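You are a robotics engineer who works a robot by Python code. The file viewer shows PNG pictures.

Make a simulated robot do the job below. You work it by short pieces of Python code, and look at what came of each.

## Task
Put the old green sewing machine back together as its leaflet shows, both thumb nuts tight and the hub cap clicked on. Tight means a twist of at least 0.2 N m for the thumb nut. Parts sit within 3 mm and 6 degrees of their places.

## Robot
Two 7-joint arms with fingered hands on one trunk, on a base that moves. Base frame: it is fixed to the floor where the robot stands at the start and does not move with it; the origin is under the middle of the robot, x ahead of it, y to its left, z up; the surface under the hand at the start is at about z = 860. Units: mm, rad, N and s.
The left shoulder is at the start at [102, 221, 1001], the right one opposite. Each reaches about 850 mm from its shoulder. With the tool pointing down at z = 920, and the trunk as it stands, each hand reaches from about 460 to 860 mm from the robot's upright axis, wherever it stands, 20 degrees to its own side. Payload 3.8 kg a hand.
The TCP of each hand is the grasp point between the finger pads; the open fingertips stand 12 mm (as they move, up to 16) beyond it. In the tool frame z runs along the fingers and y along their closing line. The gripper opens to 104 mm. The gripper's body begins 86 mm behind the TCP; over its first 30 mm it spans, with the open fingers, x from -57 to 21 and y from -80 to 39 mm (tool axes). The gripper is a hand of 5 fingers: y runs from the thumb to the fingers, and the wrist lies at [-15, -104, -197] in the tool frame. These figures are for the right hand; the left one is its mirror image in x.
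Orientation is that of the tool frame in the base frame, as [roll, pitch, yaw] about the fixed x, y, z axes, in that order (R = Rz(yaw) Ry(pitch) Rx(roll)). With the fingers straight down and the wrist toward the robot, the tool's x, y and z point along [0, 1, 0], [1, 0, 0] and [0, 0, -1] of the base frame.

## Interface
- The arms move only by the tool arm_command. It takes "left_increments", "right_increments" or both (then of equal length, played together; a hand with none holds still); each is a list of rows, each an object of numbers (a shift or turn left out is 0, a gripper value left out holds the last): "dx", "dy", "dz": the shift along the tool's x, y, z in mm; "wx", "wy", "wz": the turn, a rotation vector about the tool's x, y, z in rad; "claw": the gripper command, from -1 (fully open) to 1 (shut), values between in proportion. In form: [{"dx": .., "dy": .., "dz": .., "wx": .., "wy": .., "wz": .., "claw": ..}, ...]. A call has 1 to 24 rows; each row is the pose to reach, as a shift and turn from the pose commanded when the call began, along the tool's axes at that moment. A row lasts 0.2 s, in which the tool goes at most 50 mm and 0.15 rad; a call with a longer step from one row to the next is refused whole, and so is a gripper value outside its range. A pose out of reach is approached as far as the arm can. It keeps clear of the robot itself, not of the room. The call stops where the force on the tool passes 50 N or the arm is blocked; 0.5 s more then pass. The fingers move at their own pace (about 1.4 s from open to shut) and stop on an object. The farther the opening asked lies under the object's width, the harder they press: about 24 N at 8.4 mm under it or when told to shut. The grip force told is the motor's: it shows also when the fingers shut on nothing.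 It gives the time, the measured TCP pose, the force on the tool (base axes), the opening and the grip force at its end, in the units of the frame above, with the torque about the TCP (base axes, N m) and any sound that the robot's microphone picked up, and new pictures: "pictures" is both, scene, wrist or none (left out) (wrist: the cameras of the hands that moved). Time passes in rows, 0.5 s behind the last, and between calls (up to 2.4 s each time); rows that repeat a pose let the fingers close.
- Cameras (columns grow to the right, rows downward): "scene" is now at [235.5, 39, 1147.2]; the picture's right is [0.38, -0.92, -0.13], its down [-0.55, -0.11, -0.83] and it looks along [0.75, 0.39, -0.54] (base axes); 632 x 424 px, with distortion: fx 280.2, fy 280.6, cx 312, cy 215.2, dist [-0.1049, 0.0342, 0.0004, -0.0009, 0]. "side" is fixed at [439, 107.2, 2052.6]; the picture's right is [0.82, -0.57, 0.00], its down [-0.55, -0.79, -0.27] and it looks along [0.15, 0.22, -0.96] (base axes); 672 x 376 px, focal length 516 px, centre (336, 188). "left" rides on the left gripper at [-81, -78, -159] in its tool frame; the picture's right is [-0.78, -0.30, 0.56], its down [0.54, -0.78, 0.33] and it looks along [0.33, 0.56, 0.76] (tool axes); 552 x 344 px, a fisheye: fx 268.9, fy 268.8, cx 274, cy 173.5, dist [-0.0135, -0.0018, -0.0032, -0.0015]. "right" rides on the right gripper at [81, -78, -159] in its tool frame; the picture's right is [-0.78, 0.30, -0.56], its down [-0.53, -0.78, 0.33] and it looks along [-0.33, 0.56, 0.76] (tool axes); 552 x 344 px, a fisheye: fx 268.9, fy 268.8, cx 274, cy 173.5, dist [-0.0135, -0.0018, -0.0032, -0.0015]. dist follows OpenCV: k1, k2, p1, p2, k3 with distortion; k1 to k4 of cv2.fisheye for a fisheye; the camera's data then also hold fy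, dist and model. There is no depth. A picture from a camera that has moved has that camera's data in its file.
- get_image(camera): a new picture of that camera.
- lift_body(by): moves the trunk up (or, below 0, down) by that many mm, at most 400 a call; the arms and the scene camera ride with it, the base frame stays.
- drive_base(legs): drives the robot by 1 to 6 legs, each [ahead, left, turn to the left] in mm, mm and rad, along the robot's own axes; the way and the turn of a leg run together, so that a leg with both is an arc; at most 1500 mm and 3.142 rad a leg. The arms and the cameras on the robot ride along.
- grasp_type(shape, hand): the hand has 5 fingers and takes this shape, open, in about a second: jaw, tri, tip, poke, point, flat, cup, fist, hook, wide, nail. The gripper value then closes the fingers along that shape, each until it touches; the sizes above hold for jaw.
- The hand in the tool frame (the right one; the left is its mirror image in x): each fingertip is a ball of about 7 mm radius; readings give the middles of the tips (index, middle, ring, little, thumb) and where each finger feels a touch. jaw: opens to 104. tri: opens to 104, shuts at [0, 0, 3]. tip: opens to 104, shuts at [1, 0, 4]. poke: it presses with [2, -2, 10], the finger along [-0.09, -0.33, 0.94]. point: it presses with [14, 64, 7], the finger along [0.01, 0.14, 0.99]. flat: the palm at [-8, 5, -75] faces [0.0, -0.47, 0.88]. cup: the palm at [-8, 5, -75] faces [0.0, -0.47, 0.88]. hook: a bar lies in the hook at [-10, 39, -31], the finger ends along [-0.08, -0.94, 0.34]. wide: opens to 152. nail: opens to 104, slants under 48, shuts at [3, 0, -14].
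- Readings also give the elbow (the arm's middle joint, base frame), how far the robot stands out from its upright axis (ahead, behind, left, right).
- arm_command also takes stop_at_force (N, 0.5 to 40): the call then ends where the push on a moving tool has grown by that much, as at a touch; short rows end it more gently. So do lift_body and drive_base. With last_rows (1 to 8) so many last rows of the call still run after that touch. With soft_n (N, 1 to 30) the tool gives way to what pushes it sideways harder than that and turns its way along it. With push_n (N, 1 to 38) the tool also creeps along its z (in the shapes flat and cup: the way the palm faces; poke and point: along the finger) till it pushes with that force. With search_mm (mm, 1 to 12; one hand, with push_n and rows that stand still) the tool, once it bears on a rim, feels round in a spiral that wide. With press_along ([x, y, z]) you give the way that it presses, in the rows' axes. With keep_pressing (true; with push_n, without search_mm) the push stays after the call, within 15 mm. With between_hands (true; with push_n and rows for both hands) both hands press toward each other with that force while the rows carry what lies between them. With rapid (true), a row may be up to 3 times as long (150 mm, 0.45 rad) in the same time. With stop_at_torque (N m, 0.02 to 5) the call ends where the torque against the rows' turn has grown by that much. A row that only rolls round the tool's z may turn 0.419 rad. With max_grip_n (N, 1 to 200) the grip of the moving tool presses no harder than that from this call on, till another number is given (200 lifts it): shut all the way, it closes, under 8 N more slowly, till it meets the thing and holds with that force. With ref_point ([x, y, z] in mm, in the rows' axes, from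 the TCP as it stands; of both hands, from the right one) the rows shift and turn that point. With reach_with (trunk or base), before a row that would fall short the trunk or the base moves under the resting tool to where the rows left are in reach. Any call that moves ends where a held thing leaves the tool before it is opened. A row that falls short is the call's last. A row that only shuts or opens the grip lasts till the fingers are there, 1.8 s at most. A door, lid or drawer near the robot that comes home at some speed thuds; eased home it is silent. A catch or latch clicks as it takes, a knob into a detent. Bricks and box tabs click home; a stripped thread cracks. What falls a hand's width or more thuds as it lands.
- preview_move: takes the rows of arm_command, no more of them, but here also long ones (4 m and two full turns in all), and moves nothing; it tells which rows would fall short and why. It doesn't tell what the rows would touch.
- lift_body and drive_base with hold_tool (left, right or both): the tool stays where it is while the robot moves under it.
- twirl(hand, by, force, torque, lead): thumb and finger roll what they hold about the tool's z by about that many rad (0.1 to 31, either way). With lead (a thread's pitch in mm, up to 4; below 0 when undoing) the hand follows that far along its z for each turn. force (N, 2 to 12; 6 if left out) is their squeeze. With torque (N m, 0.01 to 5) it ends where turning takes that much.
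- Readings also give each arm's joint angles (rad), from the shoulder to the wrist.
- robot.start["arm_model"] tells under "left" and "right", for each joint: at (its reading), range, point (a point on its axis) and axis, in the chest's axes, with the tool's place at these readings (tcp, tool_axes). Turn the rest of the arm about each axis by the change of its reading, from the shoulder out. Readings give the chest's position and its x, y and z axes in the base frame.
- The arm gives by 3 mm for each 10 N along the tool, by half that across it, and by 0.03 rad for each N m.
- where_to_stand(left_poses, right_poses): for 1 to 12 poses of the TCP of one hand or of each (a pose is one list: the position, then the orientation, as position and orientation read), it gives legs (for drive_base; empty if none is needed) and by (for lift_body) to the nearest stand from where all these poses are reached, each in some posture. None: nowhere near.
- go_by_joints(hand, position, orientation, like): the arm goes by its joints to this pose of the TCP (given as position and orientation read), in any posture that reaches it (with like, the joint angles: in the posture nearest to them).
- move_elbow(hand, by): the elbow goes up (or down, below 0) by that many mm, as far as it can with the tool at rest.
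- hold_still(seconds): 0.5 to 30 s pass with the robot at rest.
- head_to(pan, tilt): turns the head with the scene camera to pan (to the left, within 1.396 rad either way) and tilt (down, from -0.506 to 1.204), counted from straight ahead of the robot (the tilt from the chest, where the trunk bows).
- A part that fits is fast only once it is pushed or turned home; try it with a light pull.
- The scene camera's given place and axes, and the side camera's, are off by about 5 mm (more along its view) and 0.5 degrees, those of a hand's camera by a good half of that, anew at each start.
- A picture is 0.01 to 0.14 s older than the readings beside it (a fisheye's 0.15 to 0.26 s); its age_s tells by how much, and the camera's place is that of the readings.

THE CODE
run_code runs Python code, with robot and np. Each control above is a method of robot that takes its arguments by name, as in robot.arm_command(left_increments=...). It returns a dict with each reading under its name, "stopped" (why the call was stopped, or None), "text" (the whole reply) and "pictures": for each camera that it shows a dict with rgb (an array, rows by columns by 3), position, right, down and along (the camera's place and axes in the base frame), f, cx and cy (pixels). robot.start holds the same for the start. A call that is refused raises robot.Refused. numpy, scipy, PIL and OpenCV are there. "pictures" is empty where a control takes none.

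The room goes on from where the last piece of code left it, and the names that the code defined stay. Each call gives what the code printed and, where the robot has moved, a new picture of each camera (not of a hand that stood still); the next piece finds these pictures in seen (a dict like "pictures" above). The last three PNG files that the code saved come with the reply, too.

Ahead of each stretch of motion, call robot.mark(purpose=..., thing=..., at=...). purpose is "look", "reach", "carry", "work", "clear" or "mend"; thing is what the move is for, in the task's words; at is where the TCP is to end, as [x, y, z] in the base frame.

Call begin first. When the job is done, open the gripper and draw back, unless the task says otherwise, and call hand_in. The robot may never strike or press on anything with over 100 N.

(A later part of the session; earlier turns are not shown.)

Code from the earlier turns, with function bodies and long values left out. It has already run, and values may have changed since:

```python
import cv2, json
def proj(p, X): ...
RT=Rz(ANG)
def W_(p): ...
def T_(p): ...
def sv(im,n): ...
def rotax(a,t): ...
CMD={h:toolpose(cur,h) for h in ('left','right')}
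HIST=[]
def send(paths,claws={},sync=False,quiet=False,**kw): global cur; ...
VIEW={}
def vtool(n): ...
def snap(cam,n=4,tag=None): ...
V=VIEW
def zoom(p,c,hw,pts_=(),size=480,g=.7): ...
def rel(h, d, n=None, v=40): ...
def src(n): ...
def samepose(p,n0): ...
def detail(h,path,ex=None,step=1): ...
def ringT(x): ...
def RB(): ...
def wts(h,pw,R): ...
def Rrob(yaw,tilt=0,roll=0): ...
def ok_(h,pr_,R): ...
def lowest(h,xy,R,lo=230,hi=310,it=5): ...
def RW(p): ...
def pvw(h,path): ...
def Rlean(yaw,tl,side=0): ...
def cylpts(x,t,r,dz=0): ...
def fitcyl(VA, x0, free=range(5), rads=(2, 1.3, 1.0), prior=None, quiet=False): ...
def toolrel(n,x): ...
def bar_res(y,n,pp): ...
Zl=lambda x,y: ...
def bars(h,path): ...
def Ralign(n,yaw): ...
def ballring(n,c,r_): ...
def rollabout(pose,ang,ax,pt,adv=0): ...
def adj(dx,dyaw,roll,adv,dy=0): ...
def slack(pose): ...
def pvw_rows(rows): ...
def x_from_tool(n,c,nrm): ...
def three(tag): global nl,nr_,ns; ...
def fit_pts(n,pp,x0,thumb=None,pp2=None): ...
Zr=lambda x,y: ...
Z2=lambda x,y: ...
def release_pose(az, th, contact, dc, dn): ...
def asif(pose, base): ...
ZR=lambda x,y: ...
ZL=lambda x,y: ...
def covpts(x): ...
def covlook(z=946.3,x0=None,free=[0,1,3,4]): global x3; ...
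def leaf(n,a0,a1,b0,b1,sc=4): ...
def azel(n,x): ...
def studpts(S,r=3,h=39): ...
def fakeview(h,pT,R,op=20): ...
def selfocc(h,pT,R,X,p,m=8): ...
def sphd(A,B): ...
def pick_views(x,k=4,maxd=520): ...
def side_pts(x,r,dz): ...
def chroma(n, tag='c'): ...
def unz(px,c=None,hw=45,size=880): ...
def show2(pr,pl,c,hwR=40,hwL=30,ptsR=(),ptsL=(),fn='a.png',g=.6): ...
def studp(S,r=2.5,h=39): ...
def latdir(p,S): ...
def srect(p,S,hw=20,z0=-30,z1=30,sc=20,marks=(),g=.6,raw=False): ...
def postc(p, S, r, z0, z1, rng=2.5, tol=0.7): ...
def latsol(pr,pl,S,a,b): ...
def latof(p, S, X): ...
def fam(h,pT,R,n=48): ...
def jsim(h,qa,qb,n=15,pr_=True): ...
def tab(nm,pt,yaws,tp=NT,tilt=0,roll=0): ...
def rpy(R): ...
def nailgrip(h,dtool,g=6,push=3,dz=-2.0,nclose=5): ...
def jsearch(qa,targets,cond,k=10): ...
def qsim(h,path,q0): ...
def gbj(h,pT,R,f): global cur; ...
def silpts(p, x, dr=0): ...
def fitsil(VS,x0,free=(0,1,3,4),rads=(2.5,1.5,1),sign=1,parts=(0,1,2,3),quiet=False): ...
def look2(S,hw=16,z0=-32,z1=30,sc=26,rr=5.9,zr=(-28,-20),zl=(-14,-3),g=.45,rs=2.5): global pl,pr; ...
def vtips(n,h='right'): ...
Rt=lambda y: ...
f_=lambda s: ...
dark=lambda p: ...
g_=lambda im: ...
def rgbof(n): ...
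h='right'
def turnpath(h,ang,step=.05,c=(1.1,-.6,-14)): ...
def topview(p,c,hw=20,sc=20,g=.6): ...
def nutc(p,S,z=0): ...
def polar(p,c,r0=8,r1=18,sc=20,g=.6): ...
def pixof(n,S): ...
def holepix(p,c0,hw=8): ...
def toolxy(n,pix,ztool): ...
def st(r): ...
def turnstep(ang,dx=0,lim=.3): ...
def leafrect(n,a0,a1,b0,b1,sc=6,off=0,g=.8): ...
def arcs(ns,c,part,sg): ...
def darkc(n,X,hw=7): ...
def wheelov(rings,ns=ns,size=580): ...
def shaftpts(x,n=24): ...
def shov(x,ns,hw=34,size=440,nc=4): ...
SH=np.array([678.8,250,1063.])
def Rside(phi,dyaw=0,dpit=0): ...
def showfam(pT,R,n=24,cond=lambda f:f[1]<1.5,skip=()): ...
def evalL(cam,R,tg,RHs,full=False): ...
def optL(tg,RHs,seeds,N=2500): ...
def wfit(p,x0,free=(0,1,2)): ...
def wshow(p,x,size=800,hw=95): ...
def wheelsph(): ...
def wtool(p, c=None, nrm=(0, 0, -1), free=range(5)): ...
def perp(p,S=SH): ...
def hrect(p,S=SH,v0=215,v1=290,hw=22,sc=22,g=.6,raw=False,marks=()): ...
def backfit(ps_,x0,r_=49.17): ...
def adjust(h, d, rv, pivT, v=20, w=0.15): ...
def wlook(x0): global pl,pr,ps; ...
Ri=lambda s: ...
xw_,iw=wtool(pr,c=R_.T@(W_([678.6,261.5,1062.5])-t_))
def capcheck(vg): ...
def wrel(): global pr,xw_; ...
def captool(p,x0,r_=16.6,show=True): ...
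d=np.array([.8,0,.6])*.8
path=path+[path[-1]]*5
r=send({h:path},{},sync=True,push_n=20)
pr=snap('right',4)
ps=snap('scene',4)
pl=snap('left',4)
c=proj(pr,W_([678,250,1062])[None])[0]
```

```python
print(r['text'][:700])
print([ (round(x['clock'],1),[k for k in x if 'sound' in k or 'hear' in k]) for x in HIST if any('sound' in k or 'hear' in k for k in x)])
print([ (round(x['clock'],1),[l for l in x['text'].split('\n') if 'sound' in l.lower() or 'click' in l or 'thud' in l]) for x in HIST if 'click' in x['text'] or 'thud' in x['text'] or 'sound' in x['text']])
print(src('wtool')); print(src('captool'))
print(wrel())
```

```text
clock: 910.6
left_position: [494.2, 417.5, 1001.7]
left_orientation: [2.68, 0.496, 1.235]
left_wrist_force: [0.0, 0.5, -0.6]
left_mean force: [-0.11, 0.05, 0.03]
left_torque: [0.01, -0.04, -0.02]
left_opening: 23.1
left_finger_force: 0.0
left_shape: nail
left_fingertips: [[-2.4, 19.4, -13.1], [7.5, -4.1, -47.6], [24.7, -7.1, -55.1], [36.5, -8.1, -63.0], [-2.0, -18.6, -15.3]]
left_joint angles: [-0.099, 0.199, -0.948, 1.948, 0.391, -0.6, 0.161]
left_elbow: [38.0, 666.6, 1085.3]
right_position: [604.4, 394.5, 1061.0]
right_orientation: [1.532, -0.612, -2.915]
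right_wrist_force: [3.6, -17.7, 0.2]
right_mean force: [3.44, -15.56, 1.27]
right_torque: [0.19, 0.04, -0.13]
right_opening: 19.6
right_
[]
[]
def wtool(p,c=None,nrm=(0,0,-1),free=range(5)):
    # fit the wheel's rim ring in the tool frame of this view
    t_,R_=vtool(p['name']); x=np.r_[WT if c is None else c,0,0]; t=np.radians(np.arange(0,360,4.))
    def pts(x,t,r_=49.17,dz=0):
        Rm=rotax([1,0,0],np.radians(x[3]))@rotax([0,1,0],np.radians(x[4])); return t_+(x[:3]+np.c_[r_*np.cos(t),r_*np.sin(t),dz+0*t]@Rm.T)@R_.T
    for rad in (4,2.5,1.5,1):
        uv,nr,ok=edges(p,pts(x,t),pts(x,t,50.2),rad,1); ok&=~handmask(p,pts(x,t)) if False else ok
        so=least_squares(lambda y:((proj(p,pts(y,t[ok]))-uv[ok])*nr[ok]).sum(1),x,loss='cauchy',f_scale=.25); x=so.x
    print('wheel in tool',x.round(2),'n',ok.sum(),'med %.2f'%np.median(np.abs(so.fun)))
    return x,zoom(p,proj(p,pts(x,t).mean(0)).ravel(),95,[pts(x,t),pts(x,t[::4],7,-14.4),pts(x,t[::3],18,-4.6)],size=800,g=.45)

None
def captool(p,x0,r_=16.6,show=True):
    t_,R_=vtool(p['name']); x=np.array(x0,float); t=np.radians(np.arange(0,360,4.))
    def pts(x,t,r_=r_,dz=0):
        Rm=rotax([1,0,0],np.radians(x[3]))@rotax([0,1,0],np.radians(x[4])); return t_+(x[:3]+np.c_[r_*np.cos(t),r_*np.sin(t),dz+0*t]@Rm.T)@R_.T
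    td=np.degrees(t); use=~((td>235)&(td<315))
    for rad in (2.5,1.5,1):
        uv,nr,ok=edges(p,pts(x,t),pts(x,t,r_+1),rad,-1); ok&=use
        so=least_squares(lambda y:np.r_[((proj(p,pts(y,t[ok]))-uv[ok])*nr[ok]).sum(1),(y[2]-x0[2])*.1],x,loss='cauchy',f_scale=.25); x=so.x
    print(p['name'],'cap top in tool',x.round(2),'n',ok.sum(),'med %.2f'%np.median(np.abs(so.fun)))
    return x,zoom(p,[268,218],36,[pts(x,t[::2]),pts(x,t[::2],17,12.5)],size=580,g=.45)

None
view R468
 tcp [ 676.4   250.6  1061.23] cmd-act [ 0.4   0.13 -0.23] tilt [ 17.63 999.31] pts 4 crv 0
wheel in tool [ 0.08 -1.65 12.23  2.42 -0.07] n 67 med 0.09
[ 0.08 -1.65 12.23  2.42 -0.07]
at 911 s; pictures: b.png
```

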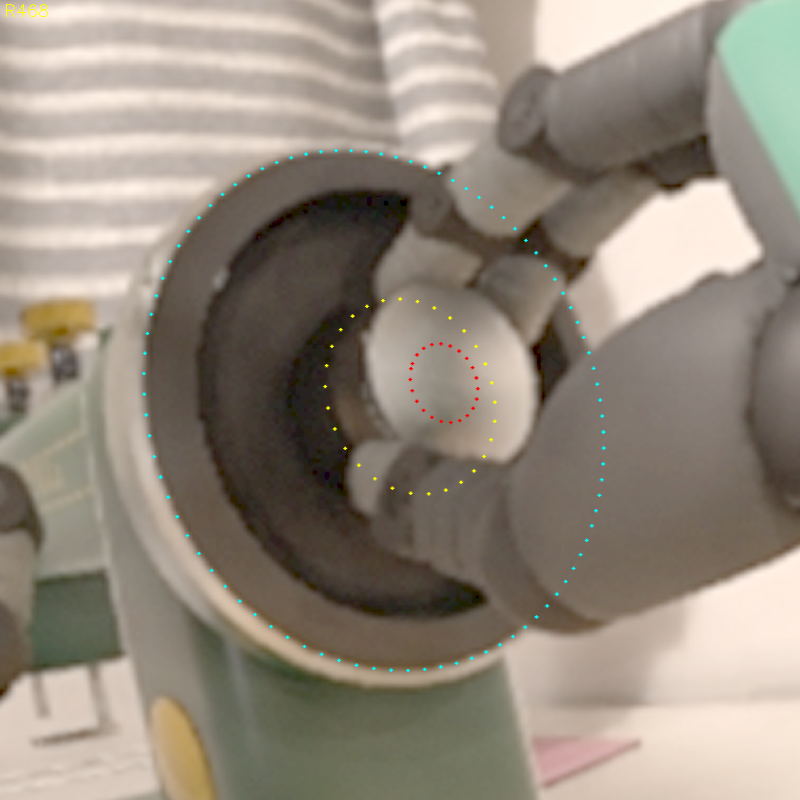

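```python
from collections import Counter
C=Counter(k for x in HIST for k in x); print(C)
C2=Counter(l.split(':')[0][:60] for x in HIST for l in x['text'].split('\n')); print(C2)
print(len(HIST))
```

```text
Counter({'stopped': 317, 'text': 317, 'clock': 317, 'left_position': 317, 'left_orientation': 317, 'left_wrist_force': 317, 'left_torque': 317, 'left_opening': 317, 'left_finger_force': 317, 'left_shape': 317, 'left_fingertips': 317, 'left_joint angles': 317, 'left_elbow': 317, 'right_position': 317, 'right_orientation': 317, 'right_wrist_force': 317, 'right_torque': 317, 'right_opening': 317, 'right_finger_force': 317, 'right_shape': 317, 'right_fingertips': 317, 'right_joint angles': 317, 'right_elbow': 317, 'trunk travel left (down, up)': 317, 'robot x, y, heading': 317, 'stands out': 317, 'chest position': 317, 'chest axes': 317, 'head pan, tilt': 317, 'pictures': 317, "right joints allow a turn about the tool's z of": 171, "left joints allow a turn about the tool's z of": 130, 'right_touch': 123, 'left_mean force': 96, 'right_mean force': 96, 'left_touch': 84, 'left_still pressing with': 16, 'fingers rolled': 5, 'strokes': 5, 'stopped in row 5 (left hand)': 3, 'stopped in row 5 (right hand)': 3, 'left hand out of reach, approached as far as the arm can': 3, 'stopped in row 4 (left hand)': 2, 'stopped in row 7 (left hand)': 2, 'stopped in row 4 (right hand)': 2, 'stopped in row 8 (right hand)': 2, 'stopped in row 10 (right hand)': 2, 'stopped in row 9 (right hand)': 2, 'stopped in row 19 (right hand)': 1, 'stopped in row 20 (right hand)': 1, 'the right hand was carried 26.0 mm aside': 1, 'stopped in row 15 (right hand)': 1, 'stopped in row 11 (right hand)': 1, 'stopped in row 3 (right hand)': 1, 'stopped in row 7 (right hand)': 1})
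Counter({'clock': 317, 'left_position': 317, 'left_orientation': 317, 'left_wrist_force': 317, 'left_torque': 317, 'left_opening': 317, 'left_finger_force': 317, 'left_shape': 317, 'left_fingertips': 317, 'left_joint angles': 317, 'left_elbow': 317, 'right_position': 317, 'right_orientation': 317, 'right_wrist_force': 317, 'right_torque': 317, 'right_opening': 317, 'right_finger_force': 317, 'right_shape': 317, 'right_fingertips': 317, 'right_joint angles': 317, 'right_elbow': 317, 'trunk travel left (down, up)': 317, 'robot x, y, heading': 317, 'stands out': 317, 'chest position': 317, 'chest axes': 317, 'head pan, tilt': 317, "right joints allow a turn about the tool's z of": 171, "left joints allow a turn about the tool's z of": 130, 'right_touch': 123, 'left_mean force': 96, 'right_mean force': 96, 'left_touch': 84, 'left_still pressing with': 16, 'fingers rolled': 5, 'strokes': 5, 'stopped in row 5 (left hand)': 3, 'stopped in row 5 (right hand)': 3, 'left hand out of reach, approached as far as the arm can': 3, 'stopped in row 4 (left hand)': 2, 'stopped in row 7 (left hand)': 2, 'stopped in row 4 (right hand)': 2, 'stopped in row 8 (right hand)': 2, 'stopped in row 10 (right hand)': 2, 'stopped in row 9 (right hand)': 2, 'stopped in row 19 (right hand)': 1, 'stopped in row 20 (right hand)': 1, 'the right hand was carried 26.0 mm aside': 1, 'stopped in row 15 (right hand)': 1, 'stopped in row 11 (right hand)': 1, 'stopped in row 3 (right hand)': 1, 'stopped': 1, 'stopped in row 7 (right hand)': 1})
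317
at 911 s; pictures: none, as the robot has not moved
```

```python
p=V['R468']; t_,R_=vtool('R468'); x=xw_.copy()
Rm=rotax([1,0,0],np.radians(x[3]))@rotax([0,1,0],np.radians(x[4]))
def wr(r_,dz,t=np.radians(np.arange(0,360,5.)),dx=0,dy=0): return t_+(x[:3]+np.c_[dx+r_*np.cos(t),dy+r_*np.sin(t),dz+0*t]@Rm.T)@R_.T
c=proj(p,wr(0,-12)[:1]).ravel()
pa=snap('right',16); pa_=dict(p); pa_['rgb']=pa['rgb']
sv(np.hstack([zoom(pa_,c,36,[],size=880,g=.35),zoom(pa_,c,36,[wr(17,-17.1),wr(17,-4.6),wr(18,-4.6)],size=880,g=.35)]),'a.png')
pd=snap('side',6); print([n for n in VIEW if n[0]=='D'][-6:])
def shift(a,b,c,hw):
    A=cv2.getRectSubPix(a.astype(np.float32).mean(2),(2*hw,2*hw),tuple(map(float,c))); B=cv2.getRectSubPix(b.astype(np.float32).mean(2),(2*hw,2*hw),tuple(map(float,c)))
    Wm=np.eye(2,3,dtype=np.float32); cc,Wm=cv2.findTransformECC(A,B,Wm,cv2.MOTION_TRANSLATION,(3,100,1e-6),None,1); return round(cc,3),Wm[:,2].round(2)
for n in [n for n in VIEW if n[0]=='D'][-6:-1]:
    print(n,shift(V[n]['rgb'],pd['rgb'],(230,72),22),shift(V[n]['rgb'],pd['rgb'],(213,122),14),shift(V[n]['rgb'],pd['rgb'],(560,120),25))
```

```text
view R469
view D470
['D281', 'D374', 'D377', 'D456', 'D458', 'D470']
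D281 (0.938, array([-1.8, -0.9], dtype=float32)) (0.351, array([-0.94, -1.11], dtype=float32)) (1.0, array([ 0., -0.], dtype=float32))
D374 (0.797, array([0.69, 1.67], dtype=float32)) (0.404, array([-4.56, -2.8 ], dtype=float32)) (1.0, array([ 0., -0.], dtype=float32))
D377 (0.797, array([-0.21,  0.17], dtype=float32)) (0.387, array([-4.27, -2.43], dtype=float32)) (1.0, array([-0., -0.], dtype=float32))
D456 (0.998, array([-0.02, -0.01], dtype=float32)) (0.993, array([-0.03, -0.06], dtype=float32)) (1.0, array([0., 0.], dtype=float32))
D458 (0.998, array([-0.01, -0.01], dtype=float32)) (0.994, array([-0.04, -0.04], dtype=float32)) (1.0, array([0., 0.], dtype=float32))
at 911 s; pictures: a.png
```

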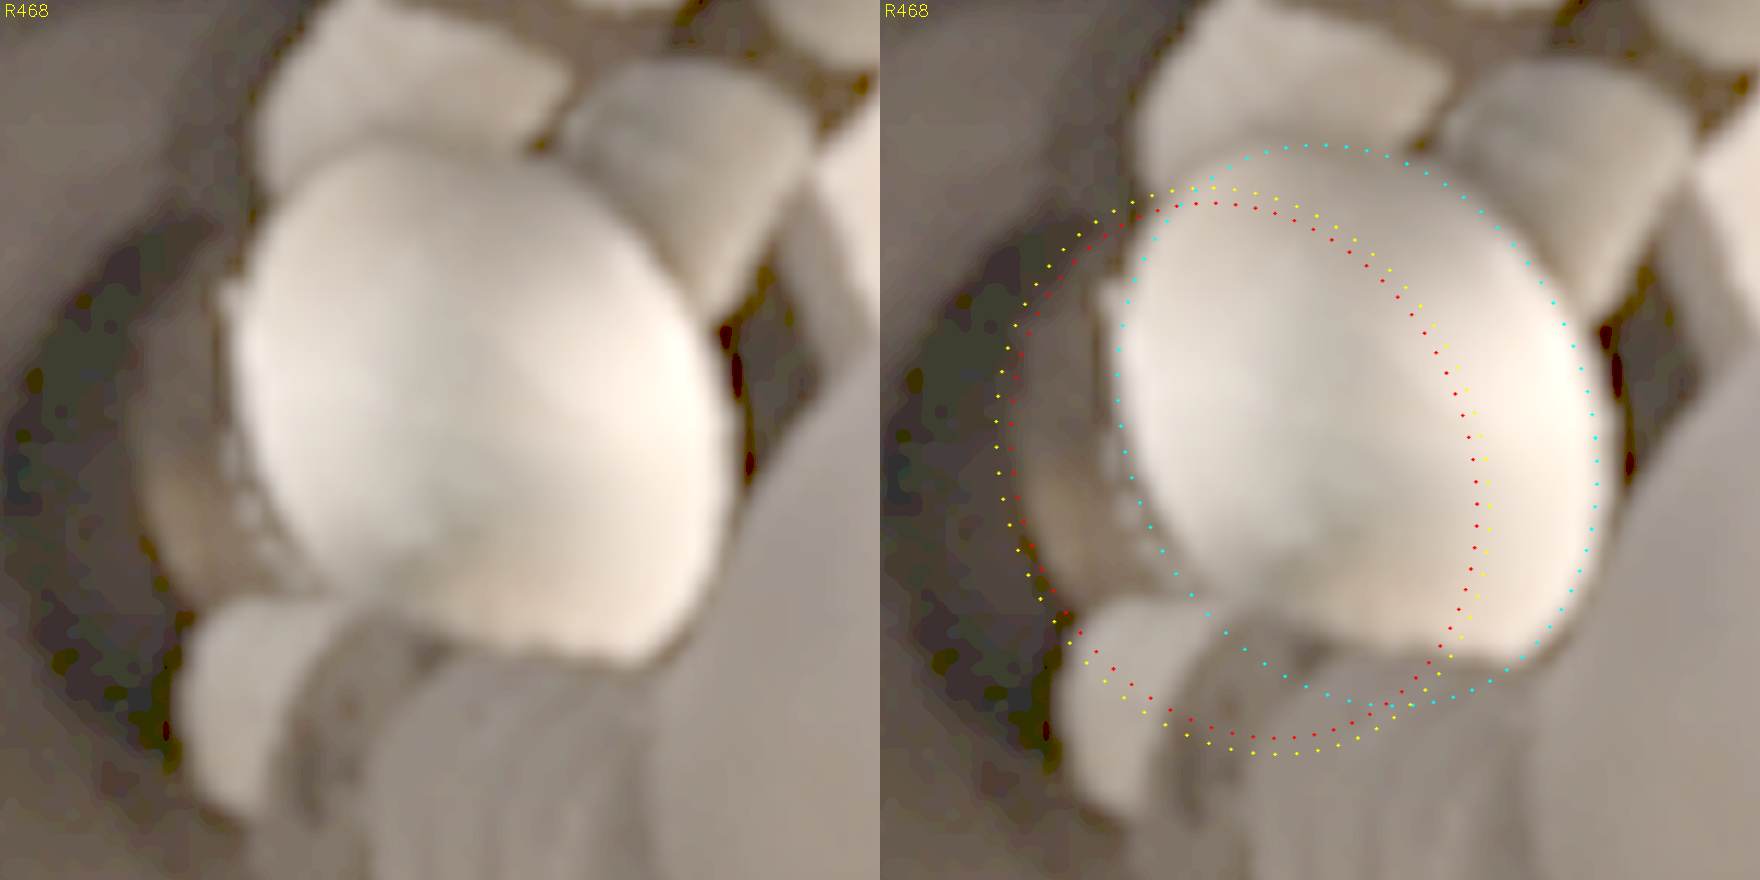

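```python
robot.mark(purpose='work',thing='hub cap',at=W_([676.8,246,1061]).tolist())
path=rel(h,[0,-9.0,0],5); path=path+[path[-1]]*3
r=send({h:path},{},sync=True); print(r.get('right_touch'),T_(r['right_mean force']))
wrel(); x=xw_.copy(); t_,R_=vtool(pr['name']); Rm=rotax([1,0,0],np.radians(x[3]))@rotax([0,1,0],np.radians(x[4]))
c=proj(pr,wr(0,-12)[:1]).ravel(); print('wheel rim centre',T_(t_+R_@x[:3]))
sv(np.hstack([zoom(pr,c,36,[],size=880,g=.35),zoom(pr,c,36,[wr(17,-17.1),wr(17,-4.6),wr(18,-4.6)],size=880,g=.35)]),'a.png')
```

```text
right t=912.5 T [ 676.06  249.25 1061.6 ] yaw -3.0 z [0.01 1.   0.03] F [-2.08 -8.24 -0.9 ] Tq [ 0.06 -0.04 -0.1 ] open 20.6 grip 23.6 stop: None | cmd-meas [ 0.74 -7.53 -0.6 ] 0.51
    {'left_mean force': [-0.14, 0.04, -0.21], 'right_mean force': [0.04, -8.15, -0.9], 'right_touch': [[6.7, 14.4, 3.0], [-6.4, 16.3, 6.9], None, None, [-1.4, -16.3, 3.6]], "right joints allow a turn about the tool's z of": [1.396, -5.061]}
[[6.7, 14.4, 3.0], [-6.4, 16.3, 6.9], None, None, [-1.4, -16.3, 3.6]] [-1.77 -7.96 -0.9 ]
view R471
 tcp [ 676.31  249.4  1061.26] cmd-act [-0.25 -0.14  0.34] tilt [ 10.25 999.54] pts 4 crv 0
wheel in tool [-0.02 -1.03 12.62  2.09 -0.02] n 62 med 0.10
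wheel rim centre [ 675.87  262.05 1060.76]
at 913 s; pictures: scene, side, b.png, a.png
```

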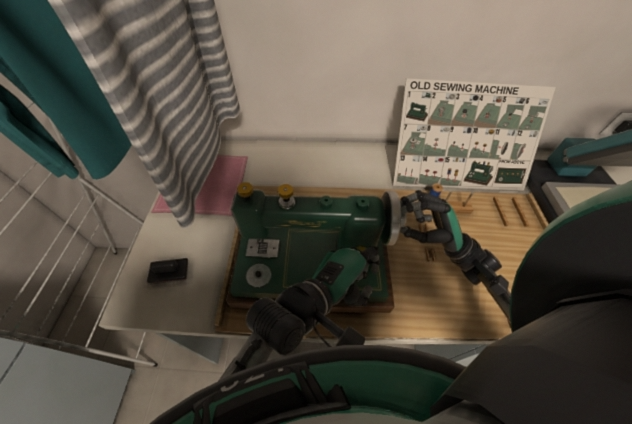

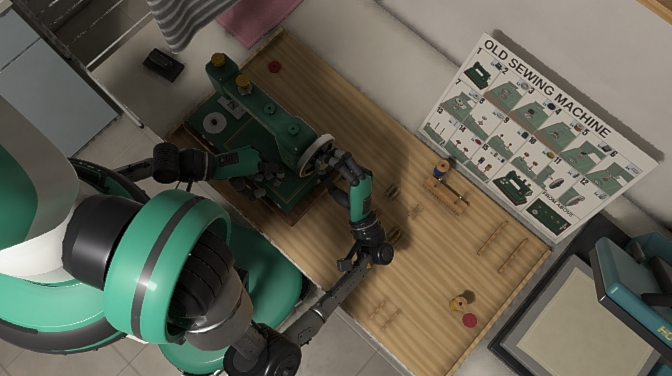

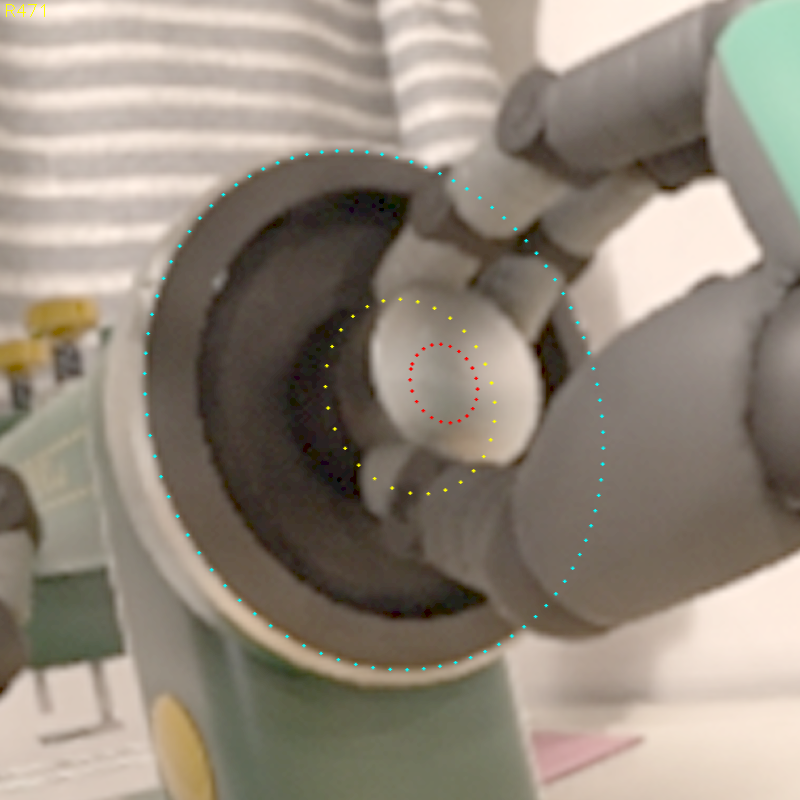

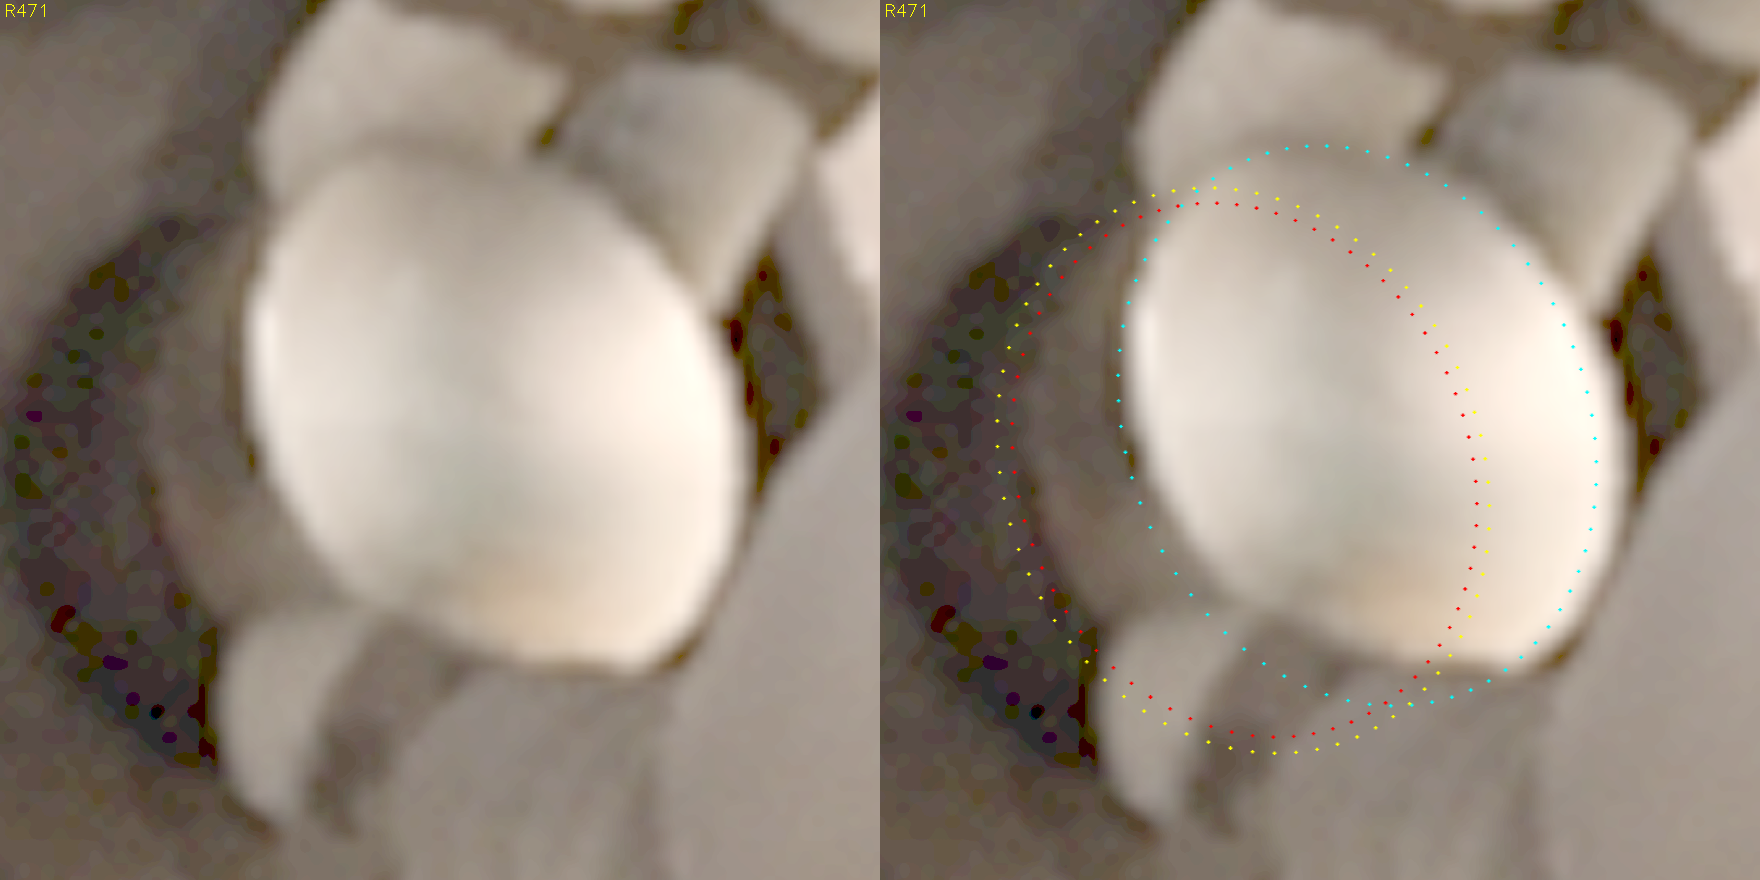

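```python
path=rel(h,[-.7,-8.0,0],5); path=path+[path[-1]]*3
r=send({h:path},{},sync=True); print(r.get('right_touch'),T_(r['right_mean force']))
wrel(); x=xw_.copy(); t_,R_=vtool(pr['name']); Rm=rotax([1,0,0],np.radians(x[3]))@rotax([0,1,0],np.radians(x[4]))
c=proj(pr,wr(0,-12)[:1]).ravel(); print('wheel rim centre',T_(t_+R_@x[:3]))
sv(np.hstack([zoom(pr,c,36,[],size=880,g=.35),zoom(pr,c,36,[wr(17,-17.1),wr(17,-4.6),wr(18,-4.6)],size=880,g=.35)]),'a.png')
```

```text
right t=914.2 T [ 676.19  245.74 1061.2 ] yaw -2.2 z [0.01 1.   0.02] F [-0.3   0.48  0.8 ] Tq [ 0.    0.   -0.02] open 19.7 grip 23.8 stop: None | cmd-meas [-0.82 -4.49  0.4 ] 0.44
    {'left_mean force': [0.11, 0.14, -0.16], 'right_mean force': [0.11, 0.86, 0.59], 'right_touch': [[7.5, 14.3, 3.3], [-9.2, 15.5, 4.3], None, None, [-0.9, -15.4, 3.3]], "right joints allow a turn about the tool's z of": [1.396, -4.014]}
[[7.5, 14.3, 3.3], [-9.2, 15.5, 4.3], None, None, [-0.9, -15.4, 3.3]] [0.3  0.81 0.59]
view R472
 tcp [ 675.4   246.14 1061.05] cmd-act [ 0.79 -0.4   0.15] tilt [  7.1  999.71] pts 4 crv 0
wheel in tool [-0.51 -0.88 16.3   1.71  0.23] n 67 med 0.10
wheel rim centre [ 675.42  262.46 1060.41]
at 914 s; pictures: scene, right, side, b.png, a.png
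```

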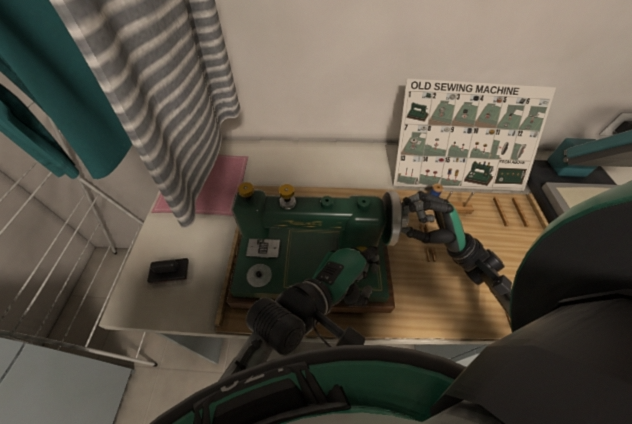

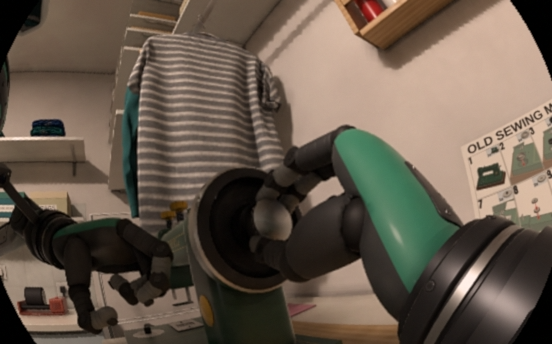

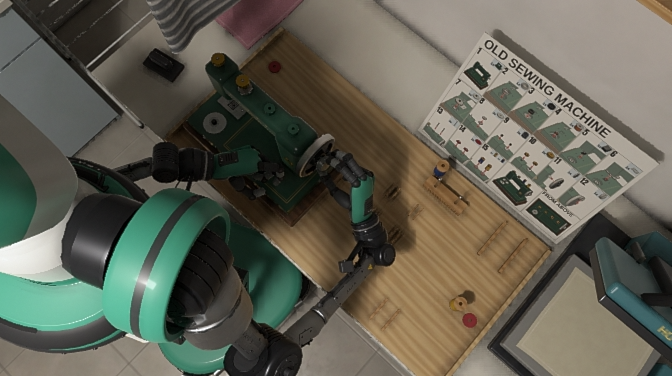

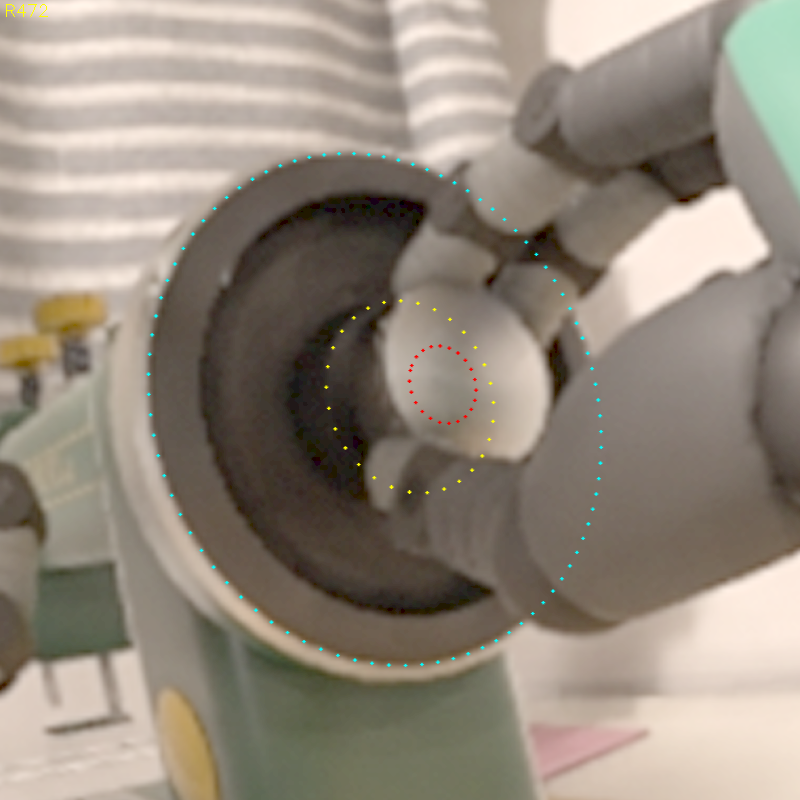

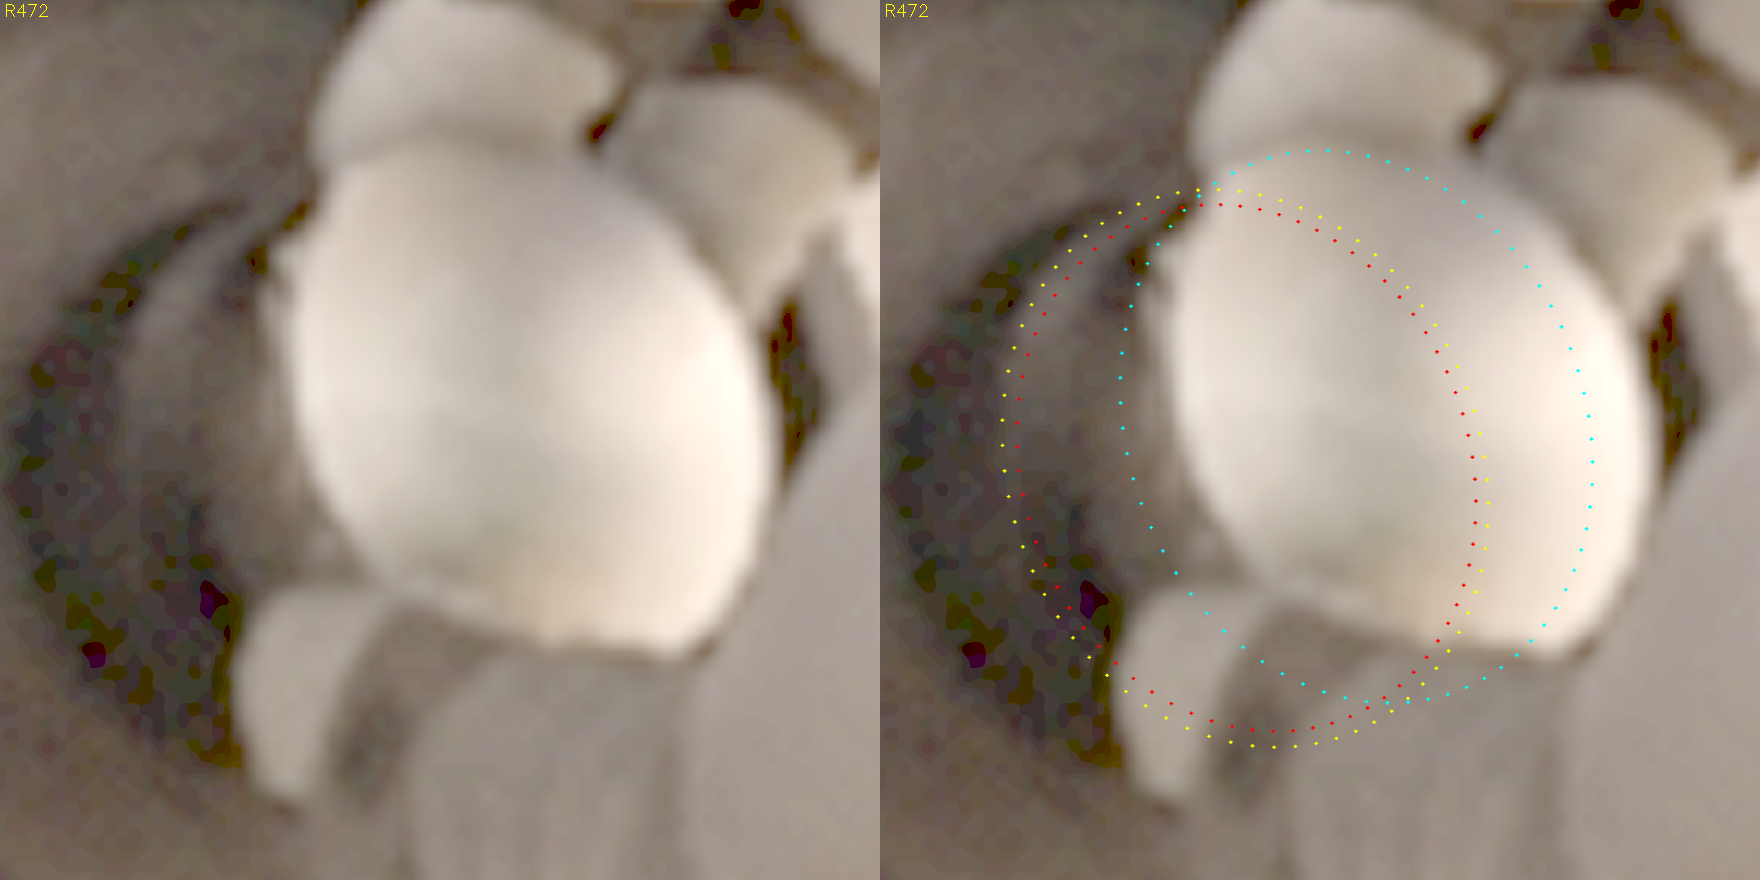

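```python
XAL=xw_.copy()
robot.mark(purpose='work',thing='hub cap',at=W_([676.2,236,1061.2]).tolist())
path=rel(h,[0,-9.5,0],3)
r=send({h:path},{},sync=True); print(r.get('right_touch'))
wrel(); x=xw_.copy(); t_,R_=vtool(pr['name']); Rm=rotax([1,0,0],np.radians(x[3]))@rotax([0,1,0],np.radians(x[4]))
c=proj(pr,wr(0,-20)[:1]).ravel(); print('wheel rim centre',T_(t_+R_@x[:3]))
def axat(x,z):
    n=rotax([1,0,0],np.radians(x[3]))@rotax([0,1,0],np.radians(x[4]))@np.array([0,0,1.]); return x[:3]+n*(z-x[2])/n[2]
print('axis at mouth plane: aligned',axat(XAL,6),'now',axat(x,6))
sv(np.hstack([zoom(pr,c,36,[],size=880,g=.35),zoom(pr,c,36,[wr(17,-17.1-15),wr(17,-4.6-15),wr(11.7,-14.4),wr(18,-4.6)],size=880,g=.35)]),'a.png')
```

```text
right t=915.3 T [ 675.36  234.44 1061.  ] yaw -2.3 z [0.   1.   0.03] F [-0.45 -0.62 -0.1 ] Tq [0.   0.05 0.01] open 19.3 grip 23.8 stop: None | cmd-meas [0.82 1.8  0.2 ] 0.19
    {'right_touch': [[7.4, 14.6, 4.0], [-7.6, 15.6, 3.8], None, None, [-4.6, -15.8, 3.2]], "right joints allow a turn about the tool's z of": [1.396, -1.047]}
[[7.4, 14.6, 4.0], [-7.6, 15.6, 3.8], None, None, [-4.6, -15.8, 3.2]]
view R473
 tcp [ 675.18  235.19 1061.44] cmd-act [ 0.18 -0.75 -0.44] tilt [  6.46 999.67] pts 4 crv 0
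wheel in tool [-0.35 -0.72 26.47  1.69 -0.19] n 71 med 0.08
wheel rim centre [ 675.23  261.68 1061.31]
axis at mouth plane: aligned [-0.55 -0.57  6.  ] now [-0.28 -0.11  6.  ]
at 915 s; pictures: scene, right, side, b.png, a.png
```

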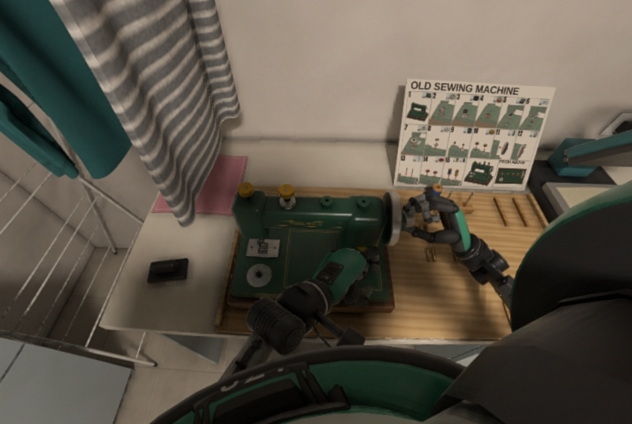

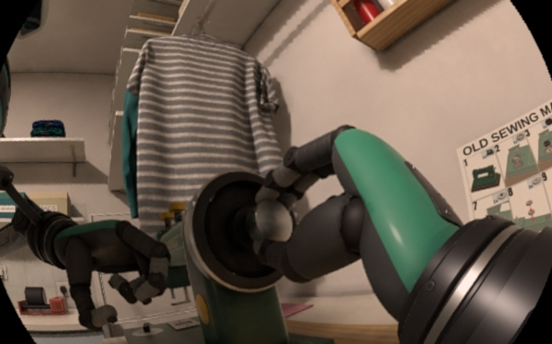

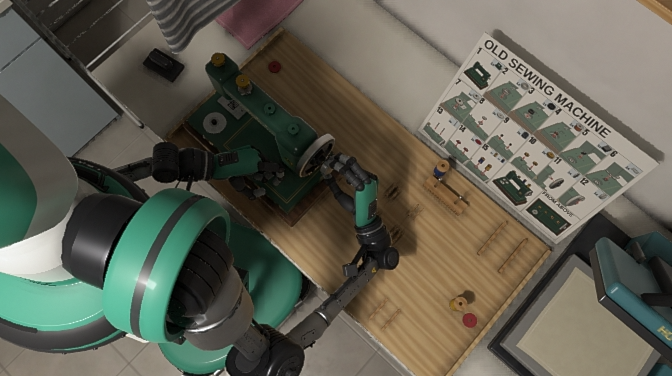

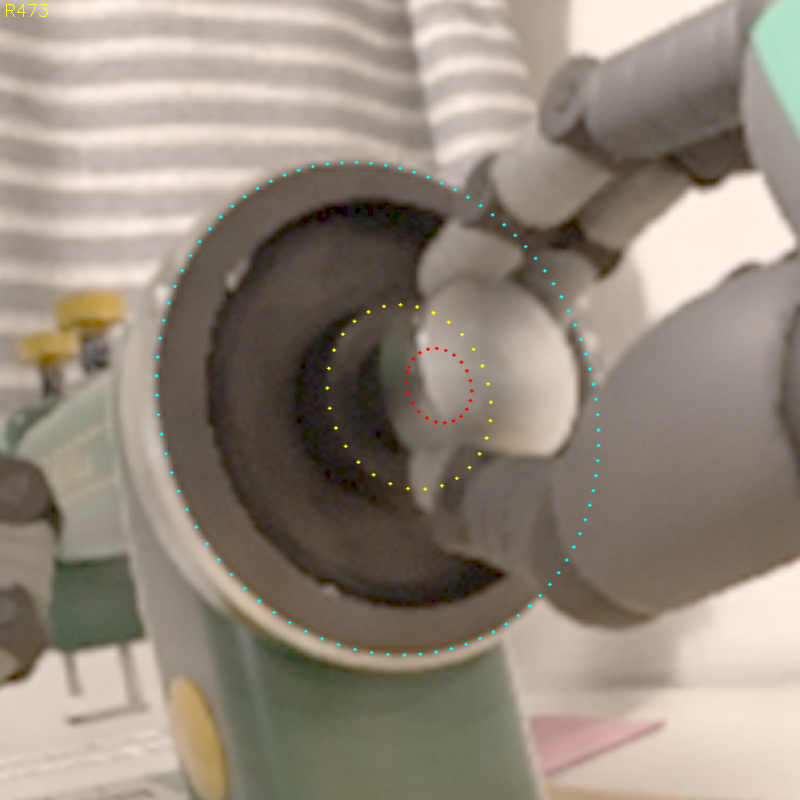

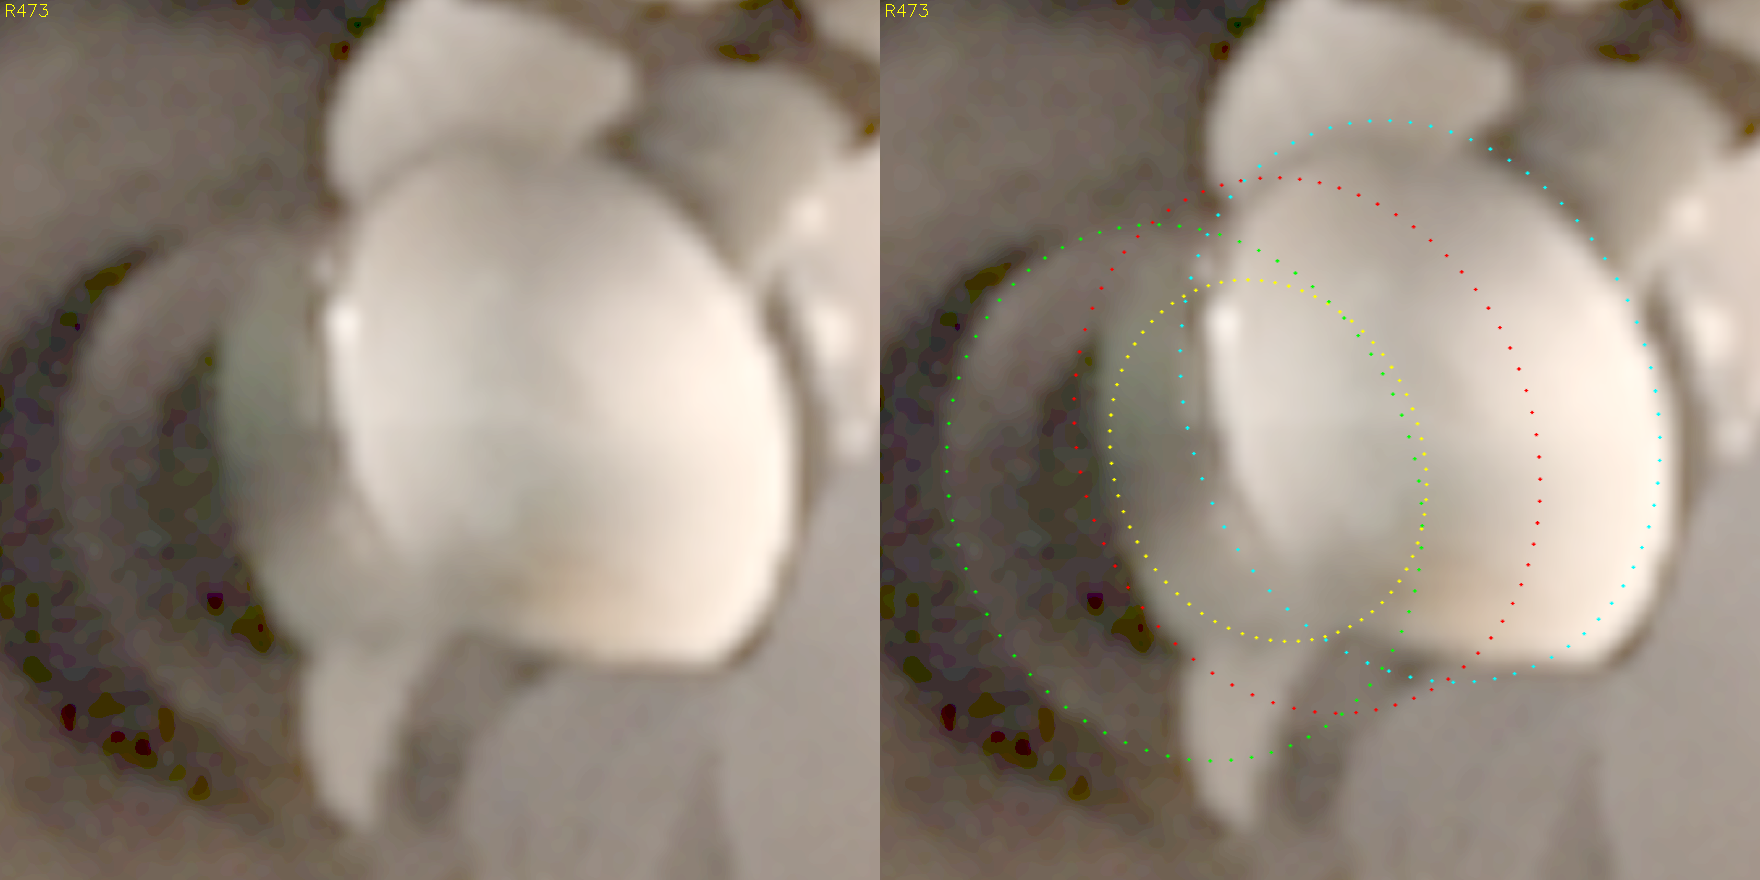

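```python
c=[271,217]
ims=[zoom(V[n],c,32,[],size=580,g=.4) for n in ('R462','R465','R471','R472','R473','R459')]
for im in ims:
    for k in range(0,580,58): cv2.line(im,(k,0),(k,579),(0,255,255),1) ; cv2.line(im,(0,k),(579,k),(0,255,255),1)
sv(np.vstack([np.hstack(ims[:3]),np.hstack(ims[3:])]),'a.png')
```

```text
at 915 s; pictures: a.png
```

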